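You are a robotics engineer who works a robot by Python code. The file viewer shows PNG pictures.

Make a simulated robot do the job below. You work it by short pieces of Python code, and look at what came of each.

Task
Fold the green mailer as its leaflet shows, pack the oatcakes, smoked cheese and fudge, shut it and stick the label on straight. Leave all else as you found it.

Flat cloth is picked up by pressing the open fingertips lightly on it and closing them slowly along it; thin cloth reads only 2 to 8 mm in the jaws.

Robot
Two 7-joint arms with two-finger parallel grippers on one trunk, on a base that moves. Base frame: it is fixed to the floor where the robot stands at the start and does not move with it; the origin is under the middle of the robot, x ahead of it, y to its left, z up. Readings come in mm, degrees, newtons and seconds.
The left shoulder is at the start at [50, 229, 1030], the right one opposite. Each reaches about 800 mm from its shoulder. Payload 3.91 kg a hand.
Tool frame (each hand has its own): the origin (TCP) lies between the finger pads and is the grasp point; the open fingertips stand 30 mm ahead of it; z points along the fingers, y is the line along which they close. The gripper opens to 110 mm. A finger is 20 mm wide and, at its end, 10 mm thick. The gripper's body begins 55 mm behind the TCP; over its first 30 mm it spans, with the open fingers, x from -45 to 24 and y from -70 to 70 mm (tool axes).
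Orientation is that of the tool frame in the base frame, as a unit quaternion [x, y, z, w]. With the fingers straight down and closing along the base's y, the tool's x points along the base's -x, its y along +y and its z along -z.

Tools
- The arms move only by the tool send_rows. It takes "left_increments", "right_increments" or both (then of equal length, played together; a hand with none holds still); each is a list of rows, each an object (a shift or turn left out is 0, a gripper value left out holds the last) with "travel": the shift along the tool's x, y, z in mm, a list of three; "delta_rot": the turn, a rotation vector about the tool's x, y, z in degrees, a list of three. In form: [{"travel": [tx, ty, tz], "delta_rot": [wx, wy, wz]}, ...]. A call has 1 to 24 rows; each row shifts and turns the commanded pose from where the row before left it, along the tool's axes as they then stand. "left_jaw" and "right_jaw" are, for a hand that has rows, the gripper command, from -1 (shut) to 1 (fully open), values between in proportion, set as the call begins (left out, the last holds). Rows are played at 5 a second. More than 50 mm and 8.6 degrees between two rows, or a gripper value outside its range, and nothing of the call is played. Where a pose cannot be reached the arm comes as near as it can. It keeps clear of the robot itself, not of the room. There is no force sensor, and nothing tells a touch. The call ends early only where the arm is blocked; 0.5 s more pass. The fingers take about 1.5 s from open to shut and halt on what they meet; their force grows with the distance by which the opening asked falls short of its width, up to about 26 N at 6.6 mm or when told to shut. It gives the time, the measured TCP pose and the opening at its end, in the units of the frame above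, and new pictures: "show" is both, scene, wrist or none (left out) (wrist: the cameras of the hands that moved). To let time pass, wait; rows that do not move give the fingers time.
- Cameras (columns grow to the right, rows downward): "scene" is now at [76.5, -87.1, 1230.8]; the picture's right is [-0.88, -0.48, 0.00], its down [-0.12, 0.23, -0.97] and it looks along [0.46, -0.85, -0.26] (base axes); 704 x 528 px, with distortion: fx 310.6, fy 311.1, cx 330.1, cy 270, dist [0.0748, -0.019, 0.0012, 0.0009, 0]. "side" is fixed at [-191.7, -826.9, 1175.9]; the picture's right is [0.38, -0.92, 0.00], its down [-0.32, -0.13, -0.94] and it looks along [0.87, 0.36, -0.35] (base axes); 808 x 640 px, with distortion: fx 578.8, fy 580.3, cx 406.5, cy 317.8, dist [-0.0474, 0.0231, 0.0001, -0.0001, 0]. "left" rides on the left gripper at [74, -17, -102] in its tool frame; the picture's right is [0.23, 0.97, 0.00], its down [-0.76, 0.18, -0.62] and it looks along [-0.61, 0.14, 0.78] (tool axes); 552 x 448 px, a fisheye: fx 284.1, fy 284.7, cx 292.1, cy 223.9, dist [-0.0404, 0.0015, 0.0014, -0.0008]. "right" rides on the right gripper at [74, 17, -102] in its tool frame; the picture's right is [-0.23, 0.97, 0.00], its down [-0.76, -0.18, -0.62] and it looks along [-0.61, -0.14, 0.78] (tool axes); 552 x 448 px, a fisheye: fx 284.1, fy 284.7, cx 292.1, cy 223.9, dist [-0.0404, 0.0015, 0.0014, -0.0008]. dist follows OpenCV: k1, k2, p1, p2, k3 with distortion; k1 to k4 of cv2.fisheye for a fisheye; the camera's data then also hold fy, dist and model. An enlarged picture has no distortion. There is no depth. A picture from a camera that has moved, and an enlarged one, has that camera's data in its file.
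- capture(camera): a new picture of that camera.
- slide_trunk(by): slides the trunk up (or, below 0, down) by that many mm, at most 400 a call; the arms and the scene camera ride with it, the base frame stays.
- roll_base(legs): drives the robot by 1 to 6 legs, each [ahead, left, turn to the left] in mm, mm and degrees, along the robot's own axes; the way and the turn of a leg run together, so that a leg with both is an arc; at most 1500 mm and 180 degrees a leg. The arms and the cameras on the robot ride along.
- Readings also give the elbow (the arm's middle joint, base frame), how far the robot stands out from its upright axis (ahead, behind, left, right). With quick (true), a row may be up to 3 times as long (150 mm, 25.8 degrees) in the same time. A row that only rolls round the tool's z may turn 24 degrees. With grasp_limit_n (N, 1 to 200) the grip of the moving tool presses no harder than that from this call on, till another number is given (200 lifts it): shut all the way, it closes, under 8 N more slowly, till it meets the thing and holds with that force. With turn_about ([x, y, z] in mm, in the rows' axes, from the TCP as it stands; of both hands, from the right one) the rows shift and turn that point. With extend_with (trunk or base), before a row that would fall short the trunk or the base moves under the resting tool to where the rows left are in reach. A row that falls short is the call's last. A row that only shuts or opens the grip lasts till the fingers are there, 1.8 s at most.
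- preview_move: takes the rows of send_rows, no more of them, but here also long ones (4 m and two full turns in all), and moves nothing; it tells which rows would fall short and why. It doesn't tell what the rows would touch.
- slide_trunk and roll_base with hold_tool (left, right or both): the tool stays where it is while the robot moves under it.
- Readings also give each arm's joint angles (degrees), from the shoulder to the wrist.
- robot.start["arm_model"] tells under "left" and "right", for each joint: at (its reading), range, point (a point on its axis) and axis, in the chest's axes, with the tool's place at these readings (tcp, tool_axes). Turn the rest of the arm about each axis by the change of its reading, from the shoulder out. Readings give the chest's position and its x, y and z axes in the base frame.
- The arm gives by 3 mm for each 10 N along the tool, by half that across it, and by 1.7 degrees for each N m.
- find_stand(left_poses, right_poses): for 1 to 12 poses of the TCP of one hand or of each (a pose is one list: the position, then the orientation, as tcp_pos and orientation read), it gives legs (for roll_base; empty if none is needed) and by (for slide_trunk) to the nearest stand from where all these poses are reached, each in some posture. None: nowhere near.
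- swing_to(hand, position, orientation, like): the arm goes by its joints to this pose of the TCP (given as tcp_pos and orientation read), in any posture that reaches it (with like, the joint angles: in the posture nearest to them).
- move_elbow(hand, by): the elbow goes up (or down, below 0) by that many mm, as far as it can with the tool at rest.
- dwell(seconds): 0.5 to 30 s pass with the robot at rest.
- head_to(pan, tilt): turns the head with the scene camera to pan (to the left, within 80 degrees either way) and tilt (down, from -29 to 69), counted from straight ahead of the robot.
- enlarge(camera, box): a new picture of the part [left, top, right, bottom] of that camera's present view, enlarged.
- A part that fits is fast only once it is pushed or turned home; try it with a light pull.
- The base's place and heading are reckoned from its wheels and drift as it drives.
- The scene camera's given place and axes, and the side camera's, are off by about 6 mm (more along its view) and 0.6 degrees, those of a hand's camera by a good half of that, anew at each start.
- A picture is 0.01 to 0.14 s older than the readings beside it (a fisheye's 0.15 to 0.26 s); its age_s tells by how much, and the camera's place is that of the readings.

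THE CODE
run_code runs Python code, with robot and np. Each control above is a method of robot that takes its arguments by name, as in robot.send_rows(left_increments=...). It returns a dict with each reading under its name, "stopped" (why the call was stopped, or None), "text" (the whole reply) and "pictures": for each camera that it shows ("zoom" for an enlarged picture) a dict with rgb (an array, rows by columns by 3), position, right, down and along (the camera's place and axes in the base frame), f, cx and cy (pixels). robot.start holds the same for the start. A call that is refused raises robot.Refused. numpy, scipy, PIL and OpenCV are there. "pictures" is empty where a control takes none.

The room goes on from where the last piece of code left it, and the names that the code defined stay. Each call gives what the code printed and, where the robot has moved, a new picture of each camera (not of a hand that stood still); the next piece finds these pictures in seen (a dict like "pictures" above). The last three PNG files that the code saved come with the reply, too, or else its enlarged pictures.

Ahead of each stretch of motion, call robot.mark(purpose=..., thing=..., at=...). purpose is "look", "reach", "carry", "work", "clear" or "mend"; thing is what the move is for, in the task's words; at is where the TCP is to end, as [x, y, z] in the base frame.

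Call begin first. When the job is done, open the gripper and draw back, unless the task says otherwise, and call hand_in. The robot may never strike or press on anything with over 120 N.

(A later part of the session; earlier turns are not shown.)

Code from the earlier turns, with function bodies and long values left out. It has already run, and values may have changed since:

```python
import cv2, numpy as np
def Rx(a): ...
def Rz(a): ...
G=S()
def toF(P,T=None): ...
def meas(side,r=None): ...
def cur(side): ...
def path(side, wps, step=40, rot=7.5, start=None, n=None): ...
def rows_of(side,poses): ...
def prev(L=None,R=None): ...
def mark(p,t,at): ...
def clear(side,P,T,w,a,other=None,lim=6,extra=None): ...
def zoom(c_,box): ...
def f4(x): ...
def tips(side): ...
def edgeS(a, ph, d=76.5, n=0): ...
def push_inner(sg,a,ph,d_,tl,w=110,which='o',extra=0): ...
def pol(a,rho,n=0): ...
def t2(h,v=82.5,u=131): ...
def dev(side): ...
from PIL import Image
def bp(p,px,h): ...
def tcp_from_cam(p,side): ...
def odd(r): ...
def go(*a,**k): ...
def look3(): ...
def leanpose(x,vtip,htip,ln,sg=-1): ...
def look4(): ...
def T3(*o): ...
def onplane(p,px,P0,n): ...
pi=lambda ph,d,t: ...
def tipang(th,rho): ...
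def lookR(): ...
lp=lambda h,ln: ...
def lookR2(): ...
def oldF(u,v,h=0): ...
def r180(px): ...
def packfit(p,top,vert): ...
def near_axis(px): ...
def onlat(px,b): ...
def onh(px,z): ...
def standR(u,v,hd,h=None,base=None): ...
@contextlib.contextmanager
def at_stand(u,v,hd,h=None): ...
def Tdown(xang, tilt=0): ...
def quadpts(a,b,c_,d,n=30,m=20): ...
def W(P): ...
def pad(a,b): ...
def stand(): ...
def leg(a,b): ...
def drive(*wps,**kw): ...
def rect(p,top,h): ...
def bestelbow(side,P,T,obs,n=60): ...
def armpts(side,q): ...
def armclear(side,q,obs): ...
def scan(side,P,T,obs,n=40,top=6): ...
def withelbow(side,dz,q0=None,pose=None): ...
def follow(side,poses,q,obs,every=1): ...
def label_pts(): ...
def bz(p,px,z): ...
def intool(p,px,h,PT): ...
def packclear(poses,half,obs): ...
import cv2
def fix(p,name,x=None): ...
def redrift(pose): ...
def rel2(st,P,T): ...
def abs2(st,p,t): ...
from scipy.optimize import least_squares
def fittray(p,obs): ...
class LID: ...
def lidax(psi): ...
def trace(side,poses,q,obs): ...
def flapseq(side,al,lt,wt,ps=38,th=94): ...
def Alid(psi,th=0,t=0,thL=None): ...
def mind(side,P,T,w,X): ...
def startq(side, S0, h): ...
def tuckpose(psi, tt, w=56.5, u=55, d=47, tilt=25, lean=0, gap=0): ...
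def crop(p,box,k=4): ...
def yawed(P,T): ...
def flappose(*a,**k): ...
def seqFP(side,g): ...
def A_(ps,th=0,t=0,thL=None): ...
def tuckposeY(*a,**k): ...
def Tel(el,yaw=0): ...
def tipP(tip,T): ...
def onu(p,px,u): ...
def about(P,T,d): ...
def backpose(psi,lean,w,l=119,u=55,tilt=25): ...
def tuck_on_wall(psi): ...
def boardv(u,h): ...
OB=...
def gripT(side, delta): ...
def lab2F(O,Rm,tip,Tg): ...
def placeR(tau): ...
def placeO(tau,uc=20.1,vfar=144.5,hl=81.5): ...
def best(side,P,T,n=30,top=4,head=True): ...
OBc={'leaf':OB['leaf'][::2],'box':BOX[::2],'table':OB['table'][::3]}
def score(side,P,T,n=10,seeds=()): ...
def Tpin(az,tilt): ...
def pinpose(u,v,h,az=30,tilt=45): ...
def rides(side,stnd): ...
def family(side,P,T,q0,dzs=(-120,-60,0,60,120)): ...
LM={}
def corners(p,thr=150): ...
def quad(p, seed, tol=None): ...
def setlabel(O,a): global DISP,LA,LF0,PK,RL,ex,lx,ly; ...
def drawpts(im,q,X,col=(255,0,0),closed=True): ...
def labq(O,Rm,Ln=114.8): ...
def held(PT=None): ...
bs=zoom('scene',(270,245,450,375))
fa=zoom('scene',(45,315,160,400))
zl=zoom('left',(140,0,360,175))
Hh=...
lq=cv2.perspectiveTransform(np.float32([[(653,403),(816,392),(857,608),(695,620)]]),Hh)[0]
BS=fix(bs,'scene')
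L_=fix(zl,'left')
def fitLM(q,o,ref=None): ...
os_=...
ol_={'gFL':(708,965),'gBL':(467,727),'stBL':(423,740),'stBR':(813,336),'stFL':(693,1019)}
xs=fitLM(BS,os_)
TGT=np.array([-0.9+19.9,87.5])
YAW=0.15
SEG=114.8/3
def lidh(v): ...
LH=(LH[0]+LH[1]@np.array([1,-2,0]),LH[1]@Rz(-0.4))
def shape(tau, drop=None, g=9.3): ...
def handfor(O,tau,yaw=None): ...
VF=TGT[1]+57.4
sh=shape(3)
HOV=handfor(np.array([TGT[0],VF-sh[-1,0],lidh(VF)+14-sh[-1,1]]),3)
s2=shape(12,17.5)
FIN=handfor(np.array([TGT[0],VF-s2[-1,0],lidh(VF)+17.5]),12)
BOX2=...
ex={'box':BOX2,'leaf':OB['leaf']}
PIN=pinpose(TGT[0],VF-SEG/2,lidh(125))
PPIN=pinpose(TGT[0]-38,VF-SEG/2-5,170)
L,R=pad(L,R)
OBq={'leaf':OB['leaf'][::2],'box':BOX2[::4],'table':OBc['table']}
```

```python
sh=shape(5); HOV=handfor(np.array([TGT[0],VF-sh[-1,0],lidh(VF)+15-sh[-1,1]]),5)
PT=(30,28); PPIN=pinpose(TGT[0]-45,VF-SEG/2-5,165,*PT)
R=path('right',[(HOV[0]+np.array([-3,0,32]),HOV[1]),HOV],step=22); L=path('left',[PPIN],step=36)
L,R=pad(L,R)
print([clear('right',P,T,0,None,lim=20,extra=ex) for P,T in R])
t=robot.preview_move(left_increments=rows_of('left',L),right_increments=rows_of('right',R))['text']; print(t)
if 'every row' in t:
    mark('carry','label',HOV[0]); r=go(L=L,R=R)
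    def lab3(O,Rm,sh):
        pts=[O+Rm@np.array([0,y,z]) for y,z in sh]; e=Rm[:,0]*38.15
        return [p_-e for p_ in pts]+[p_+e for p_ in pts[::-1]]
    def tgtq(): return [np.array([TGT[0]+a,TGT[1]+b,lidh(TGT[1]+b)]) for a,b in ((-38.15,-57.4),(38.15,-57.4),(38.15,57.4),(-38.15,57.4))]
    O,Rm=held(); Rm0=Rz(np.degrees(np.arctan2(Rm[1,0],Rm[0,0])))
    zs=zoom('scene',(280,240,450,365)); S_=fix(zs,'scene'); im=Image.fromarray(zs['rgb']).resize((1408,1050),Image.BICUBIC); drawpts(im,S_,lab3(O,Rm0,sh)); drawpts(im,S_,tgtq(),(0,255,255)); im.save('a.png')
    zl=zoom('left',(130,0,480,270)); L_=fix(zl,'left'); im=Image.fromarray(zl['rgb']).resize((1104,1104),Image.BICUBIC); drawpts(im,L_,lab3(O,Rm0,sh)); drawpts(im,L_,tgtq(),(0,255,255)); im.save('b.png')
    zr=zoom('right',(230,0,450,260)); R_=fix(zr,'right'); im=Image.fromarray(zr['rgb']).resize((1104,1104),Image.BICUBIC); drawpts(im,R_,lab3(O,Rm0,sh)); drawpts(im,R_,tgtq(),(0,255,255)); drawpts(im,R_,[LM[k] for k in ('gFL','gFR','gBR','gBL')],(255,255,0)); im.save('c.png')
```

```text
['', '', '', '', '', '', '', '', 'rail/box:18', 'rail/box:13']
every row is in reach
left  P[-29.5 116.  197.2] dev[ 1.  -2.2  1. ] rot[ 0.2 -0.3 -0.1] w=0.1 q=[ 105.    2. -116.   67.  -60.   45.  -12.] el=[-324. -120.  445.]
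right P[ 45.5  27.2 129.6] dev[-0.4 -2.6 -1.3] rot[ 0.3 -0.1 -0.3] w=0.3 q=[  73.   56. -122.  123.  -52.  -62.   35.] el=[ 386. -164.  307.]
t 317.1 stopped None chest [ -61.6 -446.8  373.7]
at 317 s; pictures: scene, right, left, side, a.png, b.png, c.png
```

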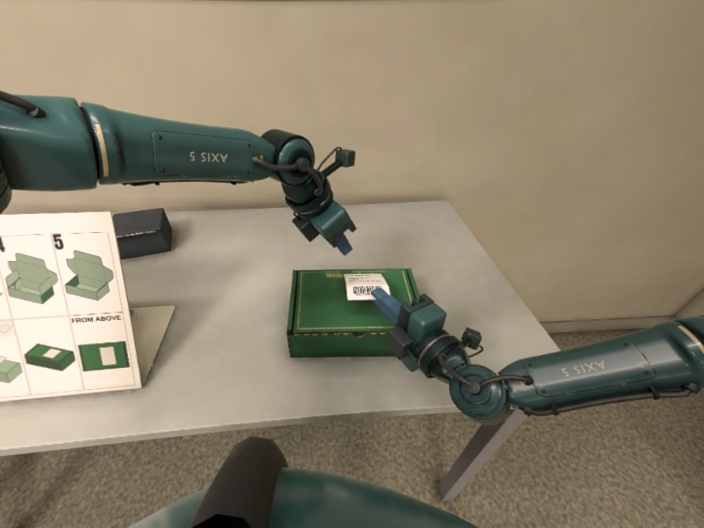

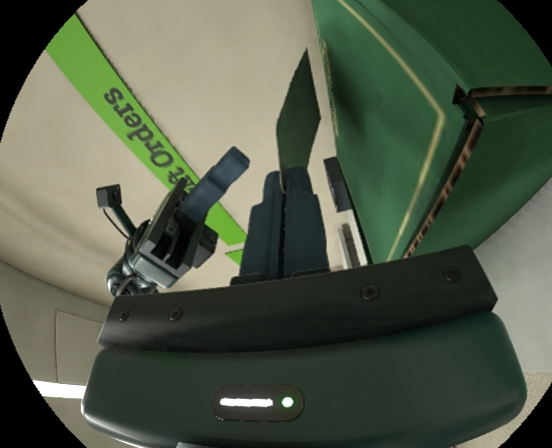

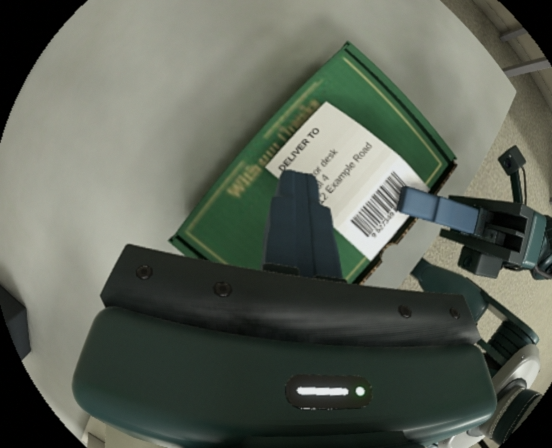

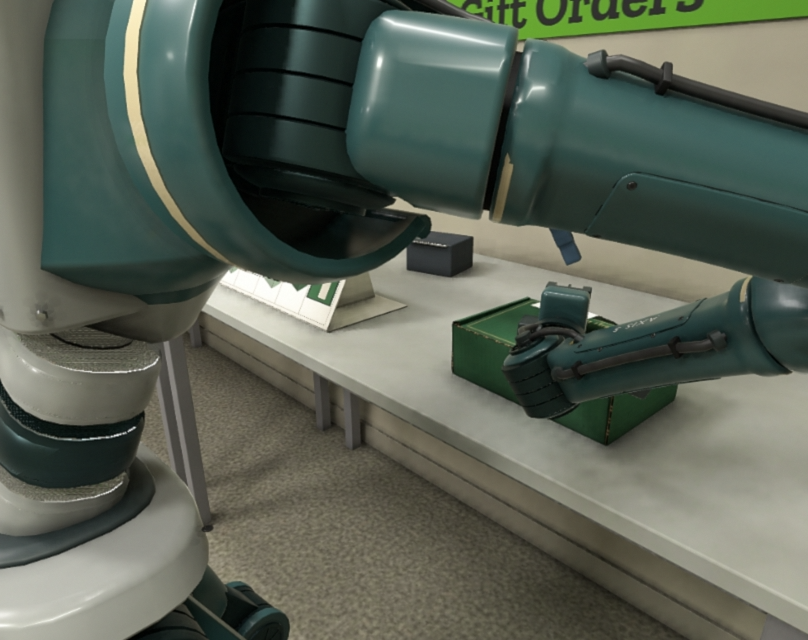

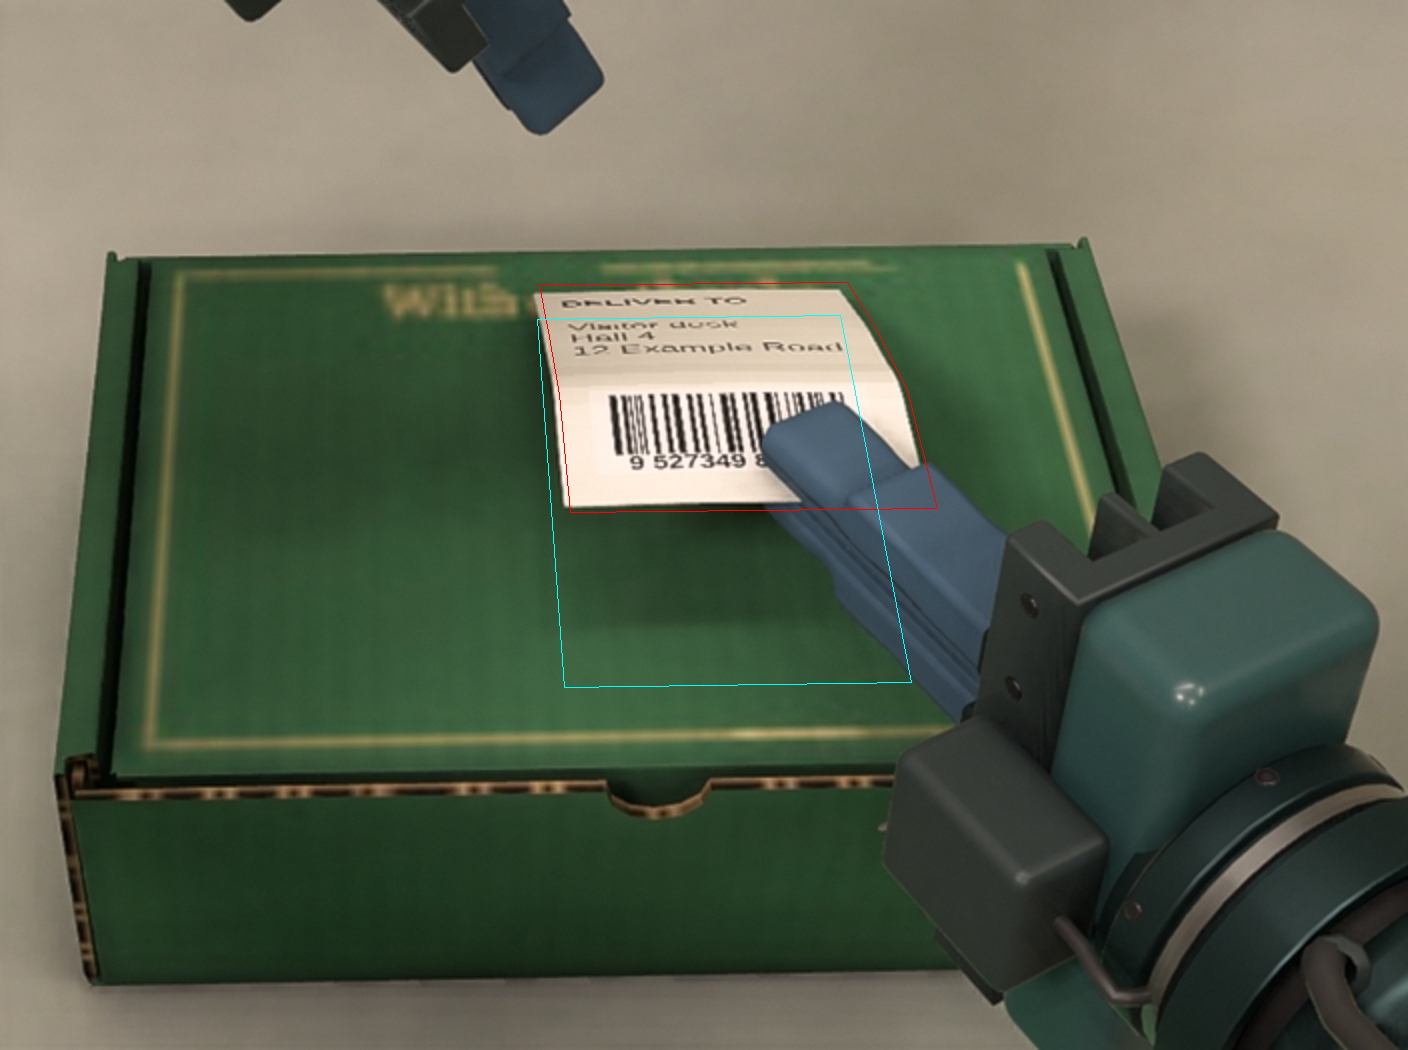

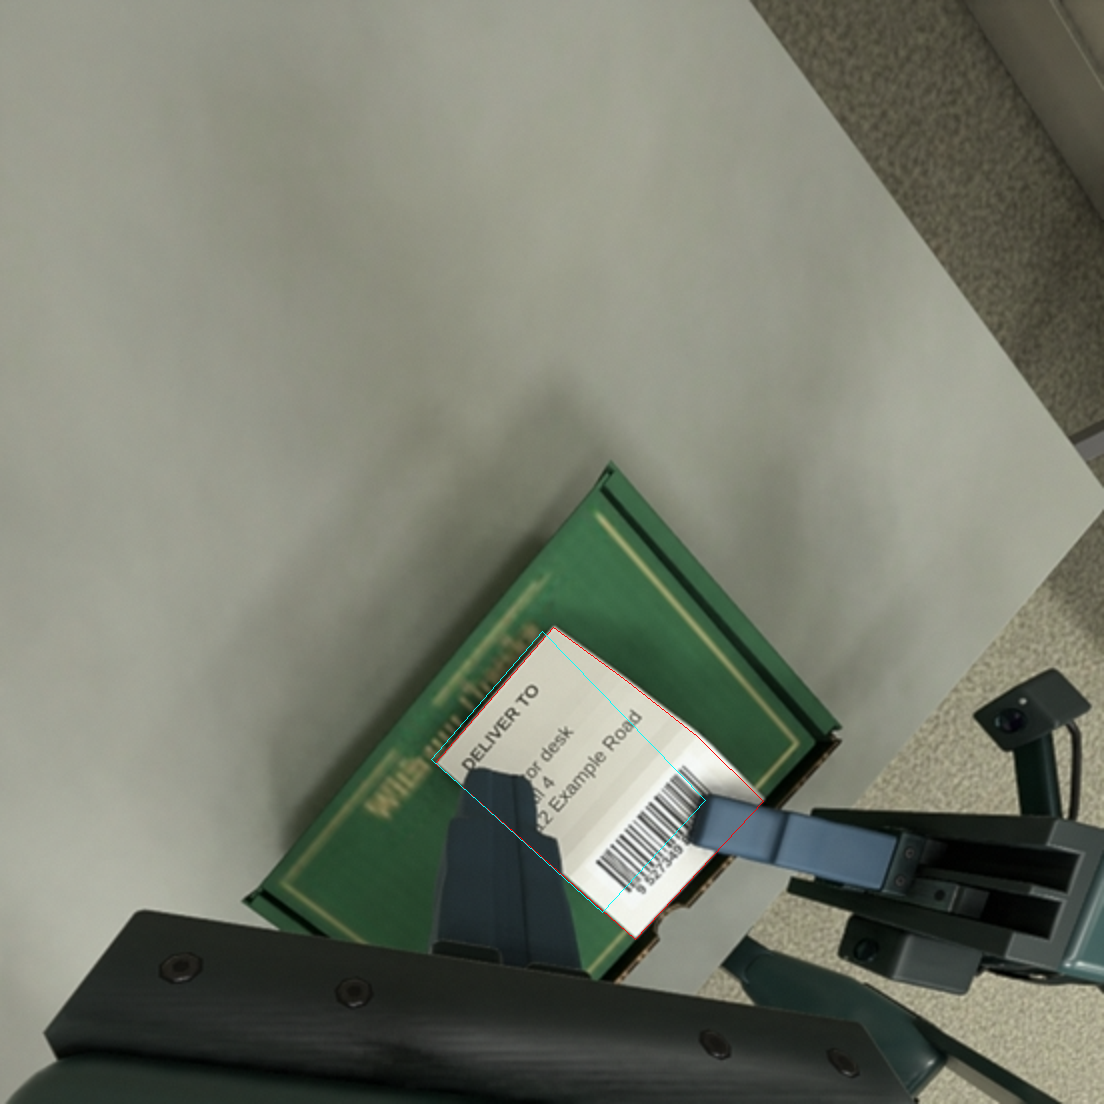

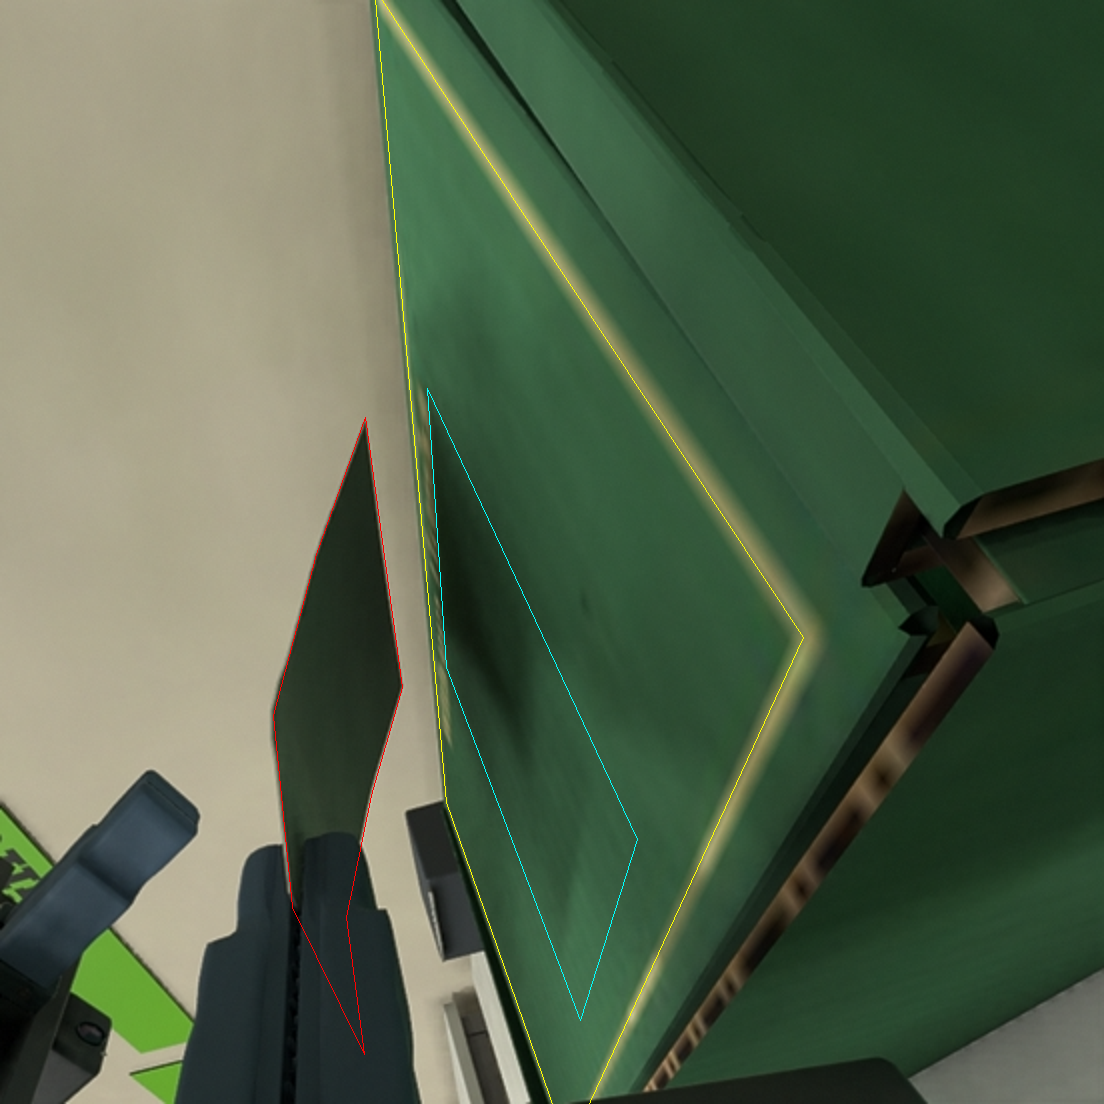

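```python
OFF=np.array([0.9,1.8,0.8])
def laypose(tau,drop):
    s_=shape(tau,drop); P,T=handfor(np.array([TGT[0],VF-s_[-1,0],lidh(VF)+0.3+drop]),tau,YAW+0.3); return P+OFF,T
D0=-shape(5)[-1,1]; print(D0)
R=[laypose(5,D0+7),laypose(5,D0+2),laypose(5.5,D0-1.5),laypose(7,29),laypose(9,24.5),laypose(11,20),laypose(12,17.5)]
for P,T in R: print(P.round(1),clear('right',P,T,0,None,lim=12,extra=ex))
mark('carry','label',R[-1][0]); r=go(R=R)
def look3(tau,drop=None):
    global zs,zl,zr,S_,L_,R_
    O,Rm=held(); Rm0=Rz(np.degrees(np.arctan2(Rm[1,0],Rm[0,0]))); 
    zs=zoom('scene',(305,255,425,345)); S_=fix(zs,'scene'); zl=zoom('left',(200,50,480,300)); L_=fix(zl,'left'); zr=zoom('right',(230,20,420,230)); R_=fix(zr,'right')
    for z,q,f,sz in ((zs,S_,'a.png',(1056,788)),(zl,L_,'b.png',(1104,1104)),(zr,R_,'c.png',(828,828))):
        im=Image.fromarray(z['rgb']).resize(sz,Image.BICUBIC); drawpts(im,q,tgtq(),(0,255,255))
        if tau is not None: drawpts(im,q,lab3(O,Rm0,shape(tau,O[2]-lidh(VF)-0.3)))
        im.save(f)
look3(12)
```

```text
34.66324940864866
[ 46.9  31.8 124. ] rail/box:10
[ 46.9  31.8 119. ] rail/box:10
[ 46.9  31.  115.5] rail/box:10
[ 46.9  29.2 111.6] 
[ 46.9  27.7 107.3] 
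[ 46.9  26.8 103.1] f+/box:9 F+/box:11
[ 46.9  26.6 100.7] f+/box:7 F+/box:8
left  P[-29.7 116.1 197.3] dev[ 0.8 -2.   1.1] rot[ 0.2 -0.3 -0.1] w=0.1 q=[ 105.    2. -116.   68.  -60.   45.  -12.] el=[-318. -120.  443.]
right P[ 47.4  24.2 101.2] dev[ 0.6 -2.3  0.5] rot[ 0.1  0.2 -0.1] w=0.3 q=[  71.   56. -122.  122.  -48.  -58.   37.] el=[ 384. -167.  304.]
t 319.0 stopped None chest [ -61.6 -446.7  373.7]
at 319 s; pictures: scene, right, side, a.png, b.png, c.png
```

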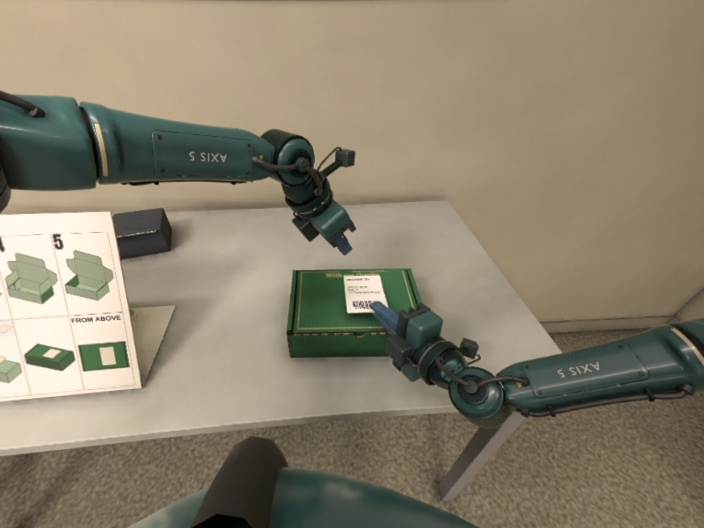

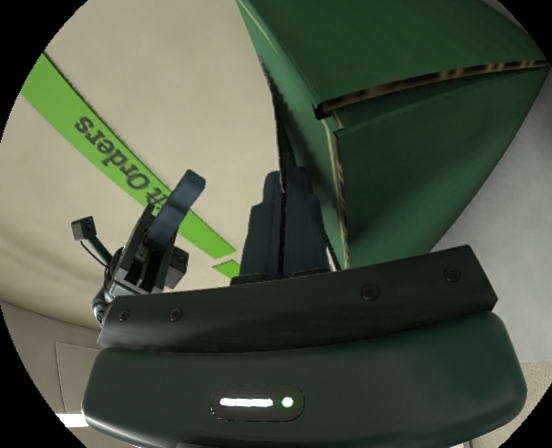

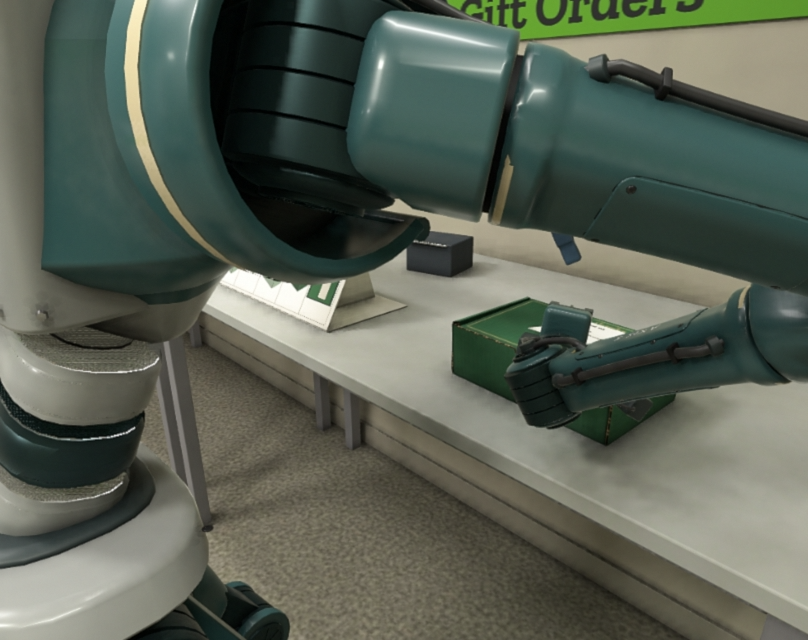

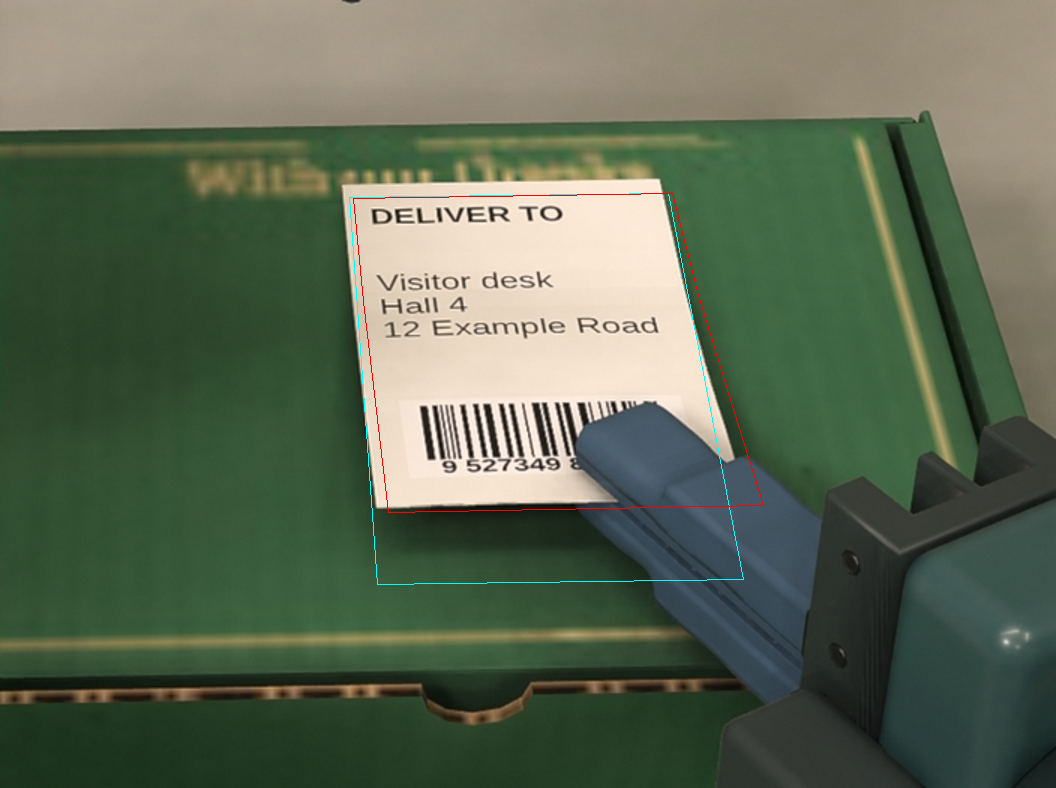

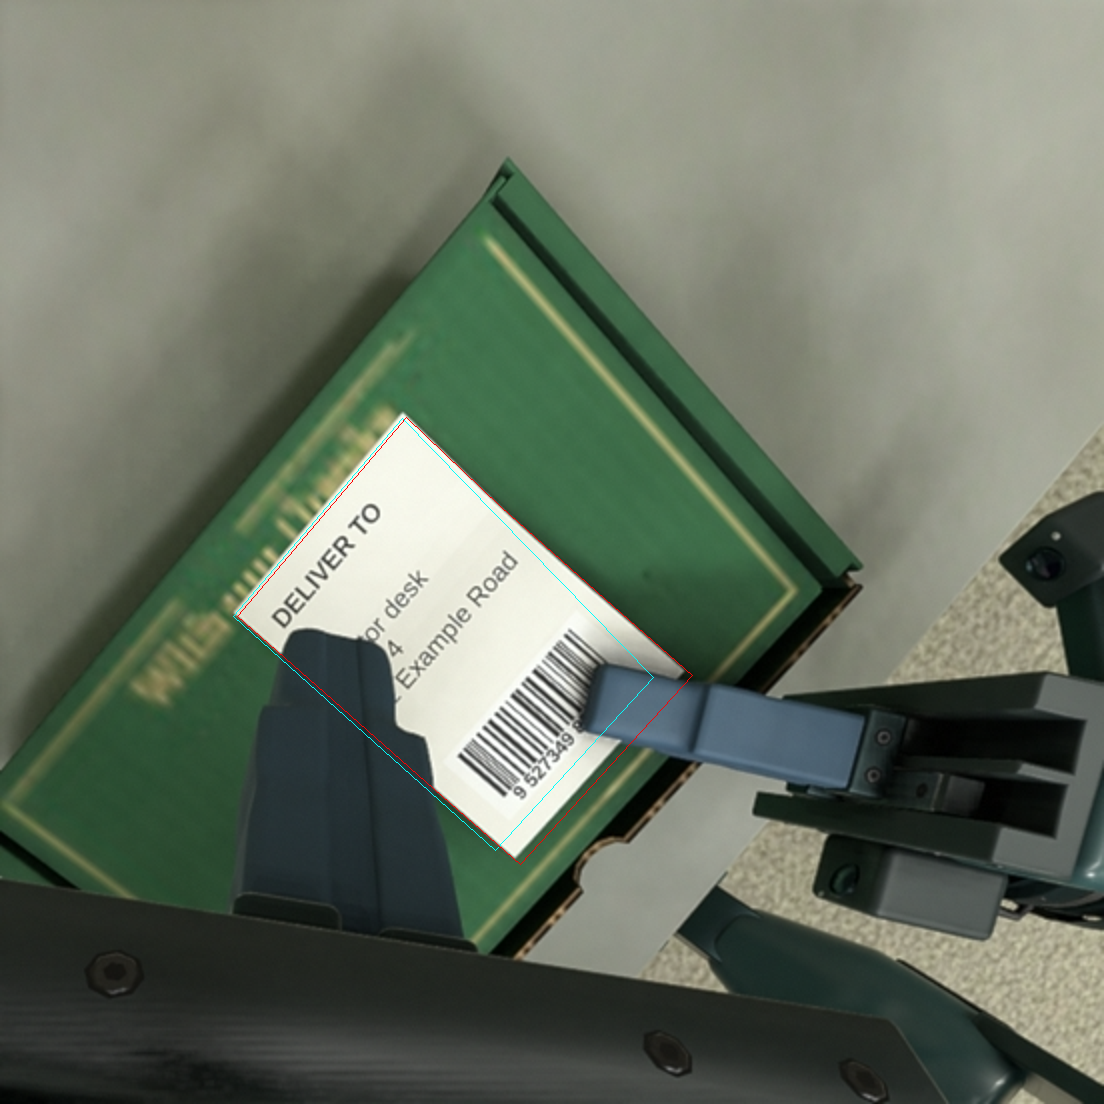

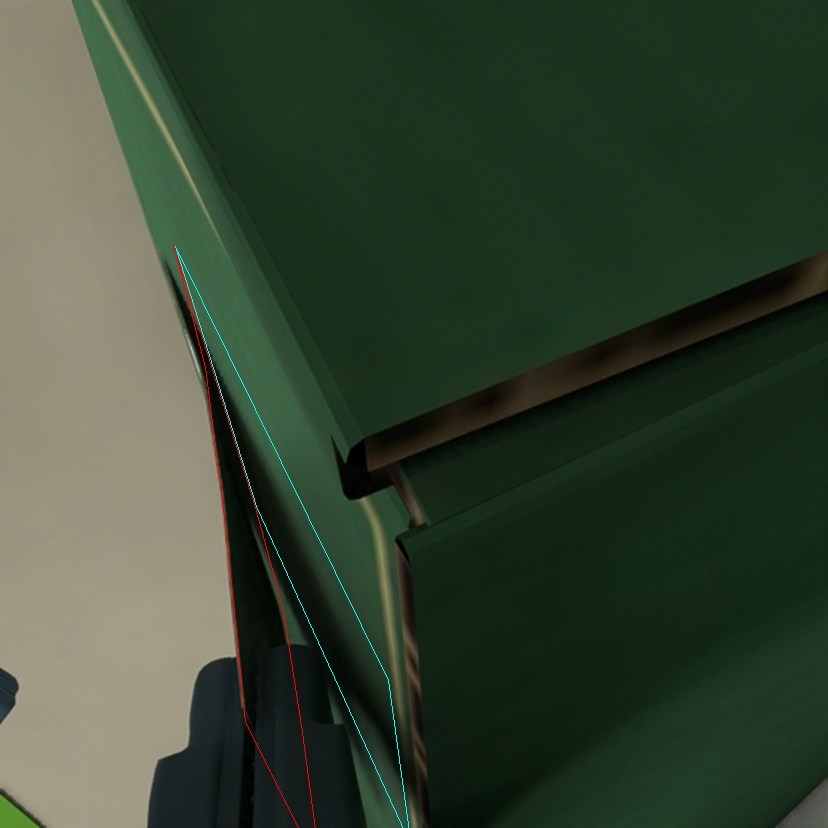

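```python
s=lambda x,y:(S_,x/1.5,y/1.5); l=lambda x,y:(L_,x/2,y/2)
for k,a,b_ in (('BL',(342,184),(233,615)),('BR',(660,178),(402,411)),('FL',(377,508),(516,857)),('gBR',(860,139),(484,232)),('stBR',(926,111),(508,157))): print(k,T3(s(*a),l(*b_)))
gl={k:bp(L_,(x/2,y/2),LM[k][2]) for k,(x,y) in {'gBR':(484,232),'gFR':(797,592),'gBL':(5,806)}.items()}; print(gl,{k:LM[k] for k in gl})
a,b_=bp(L_,(233/2,615/2),82),bp(L_,(402/2,411/2),82); print(a,b_,np.degrees(np.arctan2(*(b_-a)[[1,0]])))
c_=bp(L_,(516/2,857/2),98); print(c_,np.degrees(np.arctan2(*(a-c_)[[1,0]]))-90, 'gold',np.degrees(np.arctan2(*(gl['gBR']-gl['gFR'])[[1,0]]))-90,np.degrees(np.arctan2(*(gl['gBR']-gl['gBL'])[[1,0]])))
a,b_=bp(S_,(342/1.5,184/1.5),82),bp(S_,(660/1.5,178/1.5),82); print('scene',a,b_,np.degrees(np.arctan2(*(b_-a)[[1,0]])))
a,b_=bp(S_,(0,646/1.5),77.3),bp(S_,(680/1.5,633/1.5),77.3); print('gold front',a,b_,np.degrees(np.arctan2(*(b_-a)[[1,0]])))
```

```text
BL (array([-20. , 144.9,  84.6]), [0.9, 0.9])
BR (array([ 56. , 146.1,  84.6]), [1.1, 1.1])
FL (array([-18.4,  32.9,  98.6]), [1.4, 1.4])
gBR (array([107. , 160.9,  83.3]), [1.3, 1.3])
stBR (array([124.3, 168.9,  85.1]), [1.2, 1.2])
{'gBR': array([109.5, 161.3,  81.3]), 'gFR': array([109.2,  12.6,  78. ]), 'gBL': array([-108.3,  159.2,   80.5])} {'gBR': array([106.6, 161.8,  81.3]), 'gFR': array([106.9,  16.2,  78. ]), 'gBL': array([-110. ,  163. ,   80.5])}
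[-19.  144.8  82. ] [ 58.1 146.2  82. ] 1.0402759657267715
[-17.   32.5  98. ] 1.0202978281030681 gold -0.11559321138665268 0.5524215271122549
scene [-20.6 147.7  82. ] [ 55.6 148.4  82. ] 0.5263243768724856
gold front [-96.8  15.8  77.3] [42.1 16.6 77.3] 0.32999364136258064
at 319 s; pictures: none, as the robot has not moved
```

```python
def dab(u,v,h): return pinpose(u-0.8,v+1.8,h,*PT)
L=path('left',[dab(17,125,100)],step=30)+[dab(17,125,88),dab(17,125,82),dab(17,125,78.5),dab(17,125,76)]
print([clear('left',P,T,0,None,lim=25,other=('right',*cur('right'),0)) for P,T in L])
mark('work','label',L[-1][0]); r=go(L=L)
P,T=toF(*meas('left')); print('tip',(P+T@np.array([-10,0,30])).round(1))
look3(None)
```

```text
['', '', '', '', '', '', '']
left  P[ 11.8 124.2 114.6] dev[0.2 0.1 7.4] rot[ 0.4 -0.4  0. ] w=0.1 q=[  93.   -8. -118.   55.  -63.   41.  -13.] el=[-271. -116.  382.]
right P[ 47.4  24.3 101.5] dev[ 0.5 -2.2  0.8] rot[ 0.2  0.1 -0.2] w=0.3 q=[  71.   56. -122.  121.  -48.  -58.   37.] el=[ 384. -164.  302.]
t 320.6 stopped None chest [ -60.4 -447.2  374.3]
tip [ 16.6 127.1  83.5]
at 321 s; pictures: scene, left, side, a.png, b.png, c.png
```

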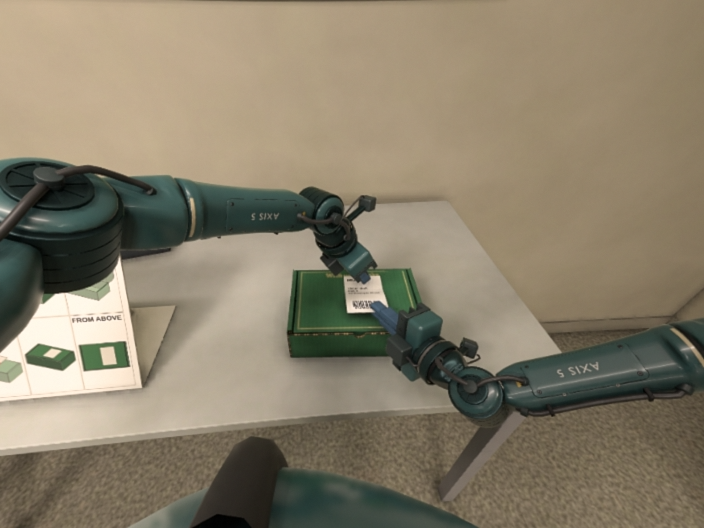

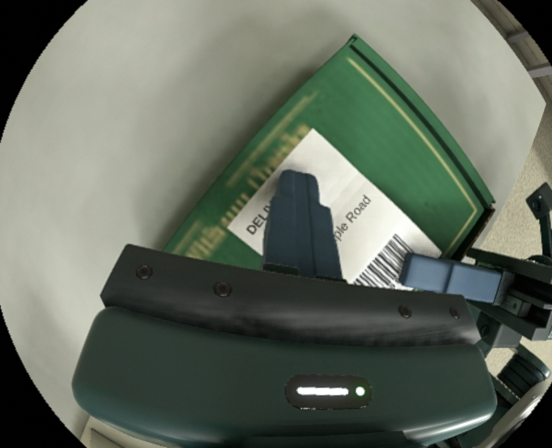

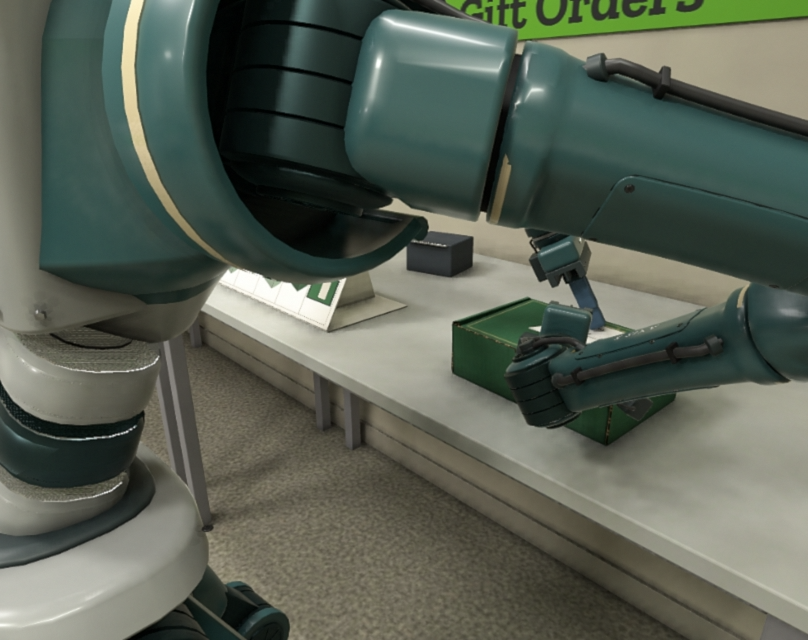

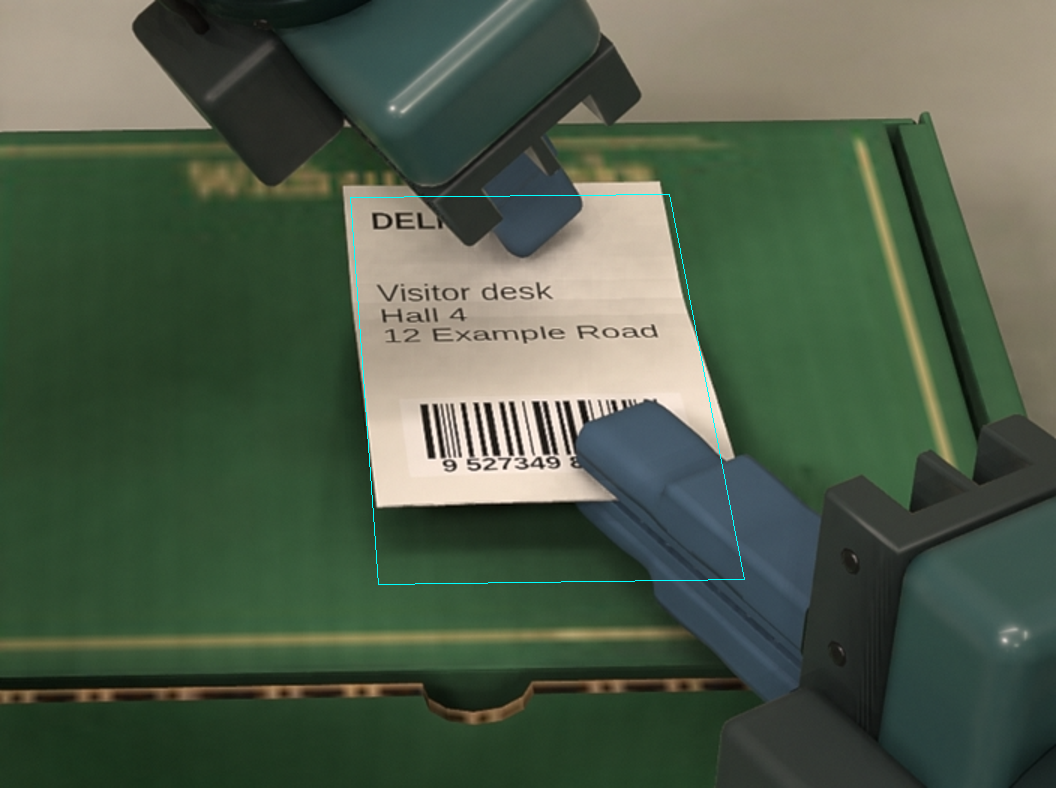

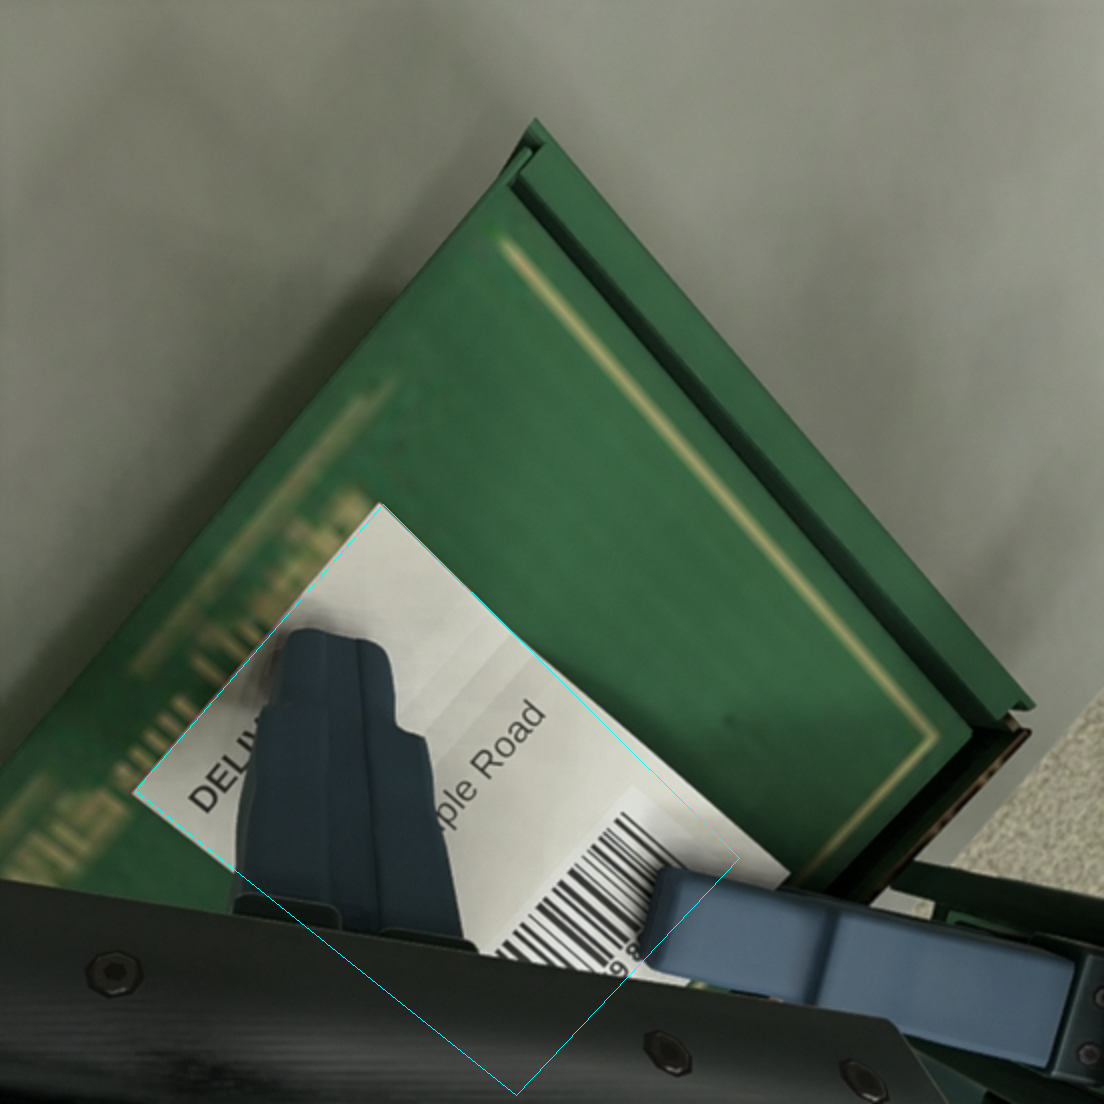

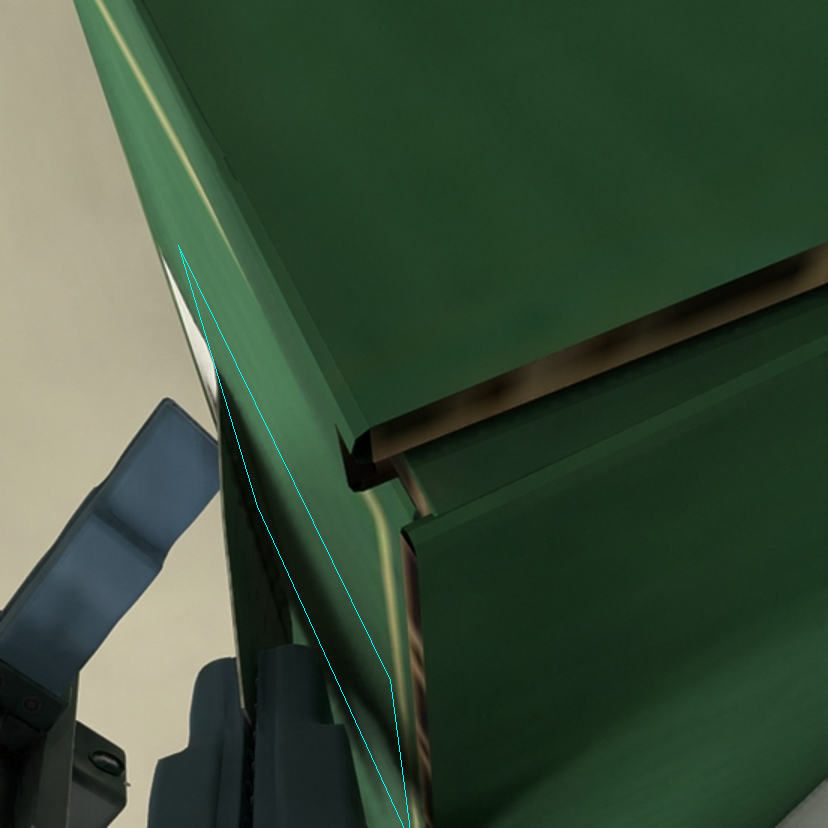

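```python
z=zoom('right',(240,30,330,150)); q=fix(z,'right'); im=Image.fromarray(z['rgb']).resize((1104,1104),Image.BICUBIC); im.save('b.png')
drawpts(im,q,[LM[k] for k in ('gFL','gFR','gBR','gBL')],(255,0,0)); drawpts(im,q,tgtq(),(0,255,255)); im.save('a.png')
z2=zoom('side',(560,290,660,370)); Image.fromarray(z2['rgb']).save('c.png')
print(toF(np.array(q['position'])))
```

```text
[161.94 -30.38  93.43]
at 321 s; pictures: b.png, a.png, c.png
```

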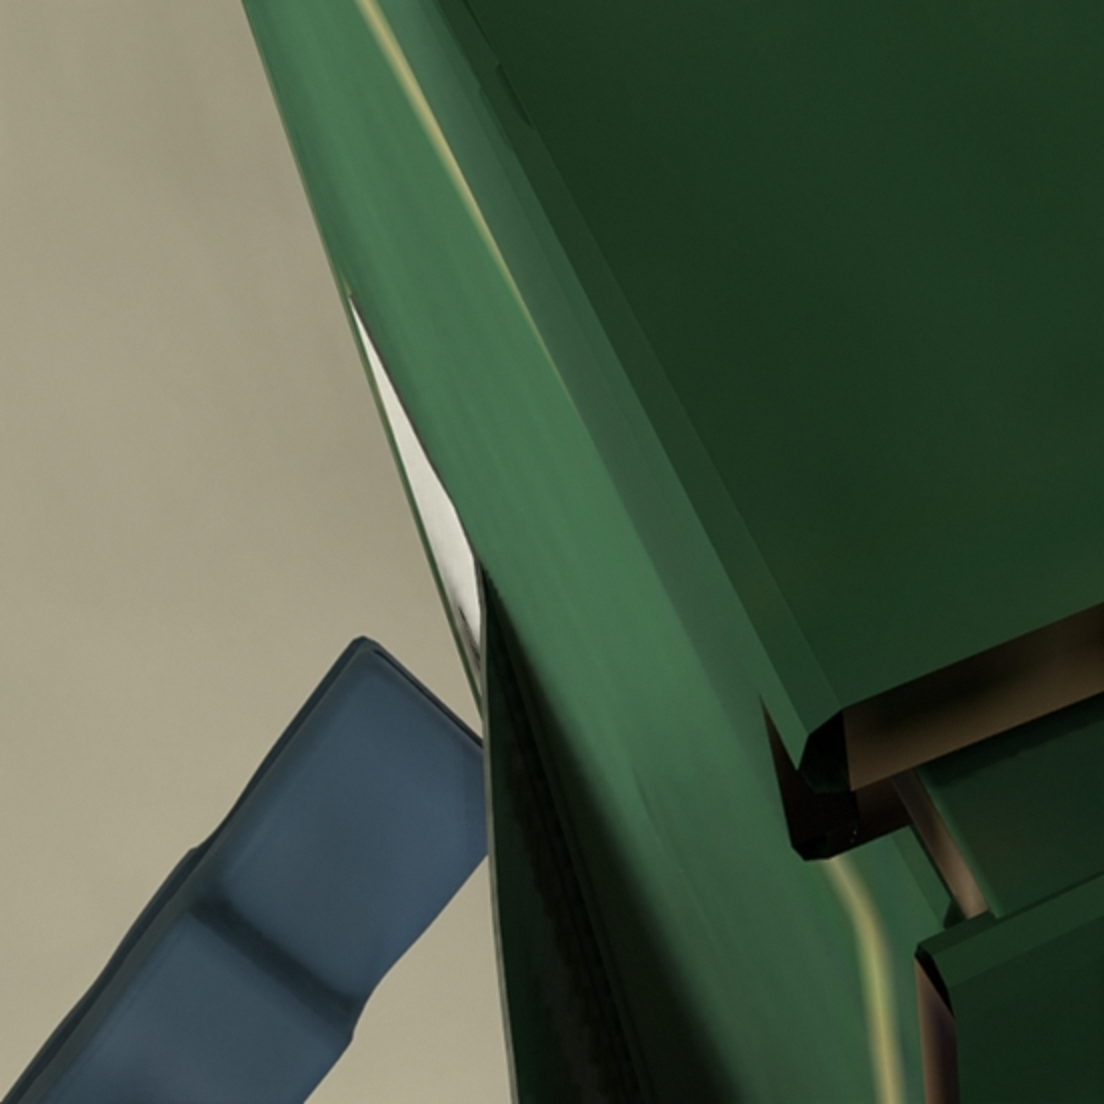

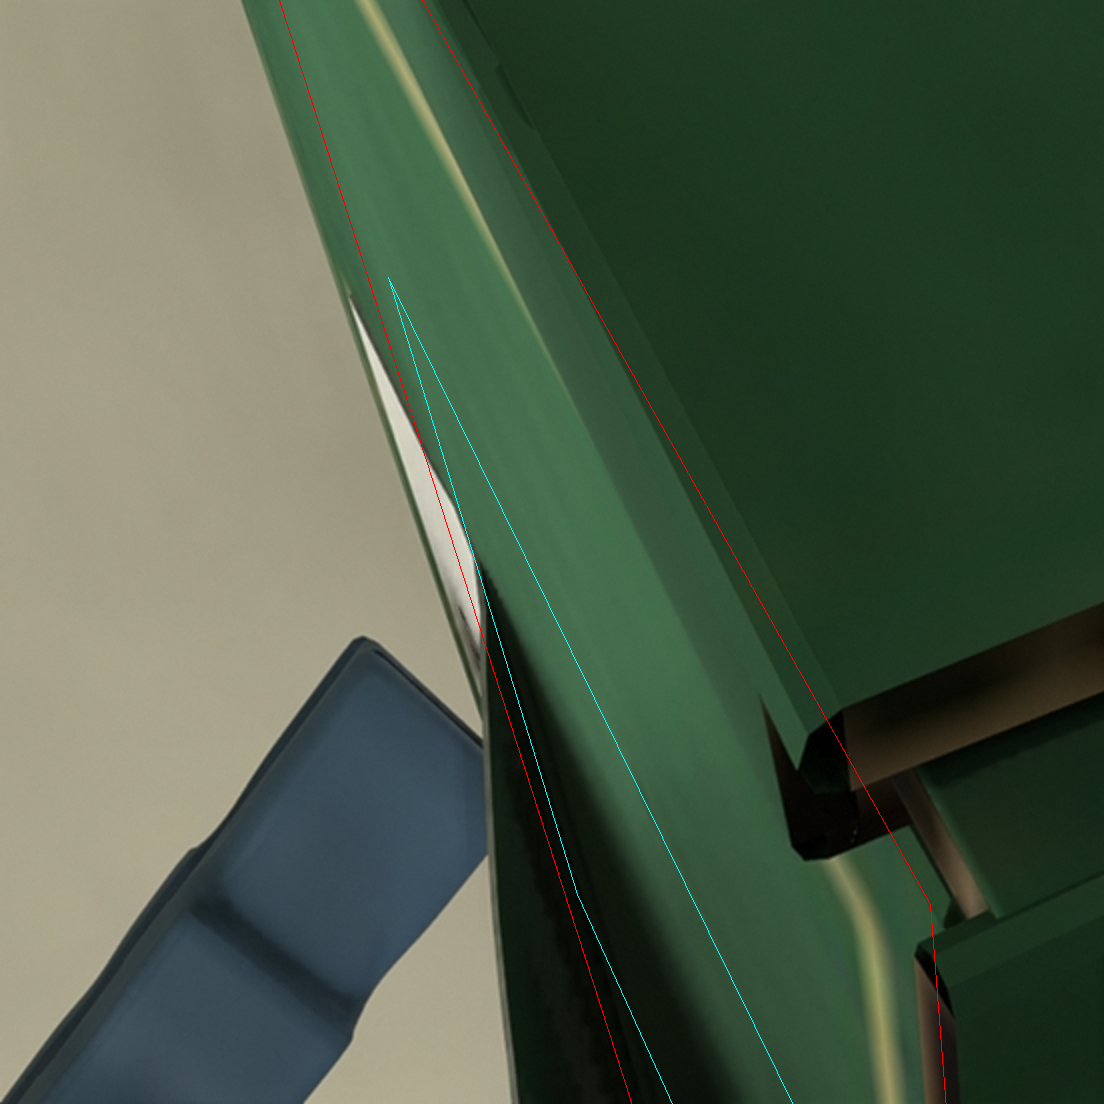

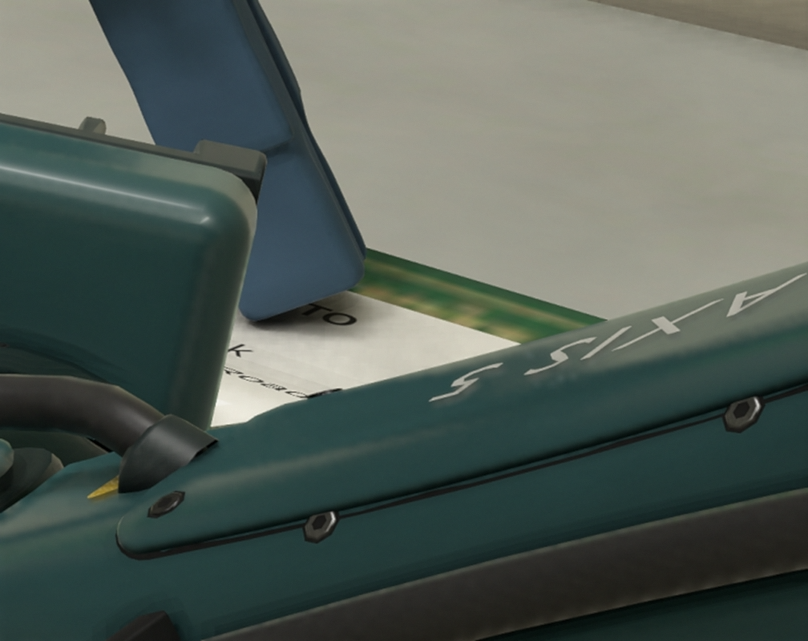

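```python
P,T=cur('right'); zt=T[:,2]
R=[(P+np.array([0,0,1.5]),T)]+path('right',[(P+np.array([0,0,1.5])-40*zt,T,12),(P+np.array([35,-10,28])-62*zt,T,30)],start=(P+np.array([0,0,1.5]),T))
print([clear('right',P_,T_,7,None,lim=8,extra=ex) for P_,T_ in R]); prev(R=R)
mark('clear','label',R[-1][0]); r=go(R=R,rw=7)
look3(None)
```

```text
['f+/box:5 F+/box:6', 'f+/box:7 F+/box:8', 'F+/box:8', 'F+/box:8', '', '', '', '']
every row is in reach
left  P[ 11.9 124.3 114.6] dev[0.3 0.1 7.4] rot[ 0.4 -0.4  0. ] w=0.1 q=[  93.   -8. -118.   55.  -63.   41.  -13.] el=[-271. -116.  382.]
right P[111.9 -38.3 138.7] dev[ 0.  -1.7 -1.1] rot[ 0.4  0.1 -0.2] w=6.6 q=[  70.   78. -123.  136.  -58.  -51.   36.] el=[ 448. -260.  335.]
t 323.4 stopped None chest [ -60.3 -447.3  374.1]
at 323 s; pictures: scene, right, side, a.png, b.png, c.png
```

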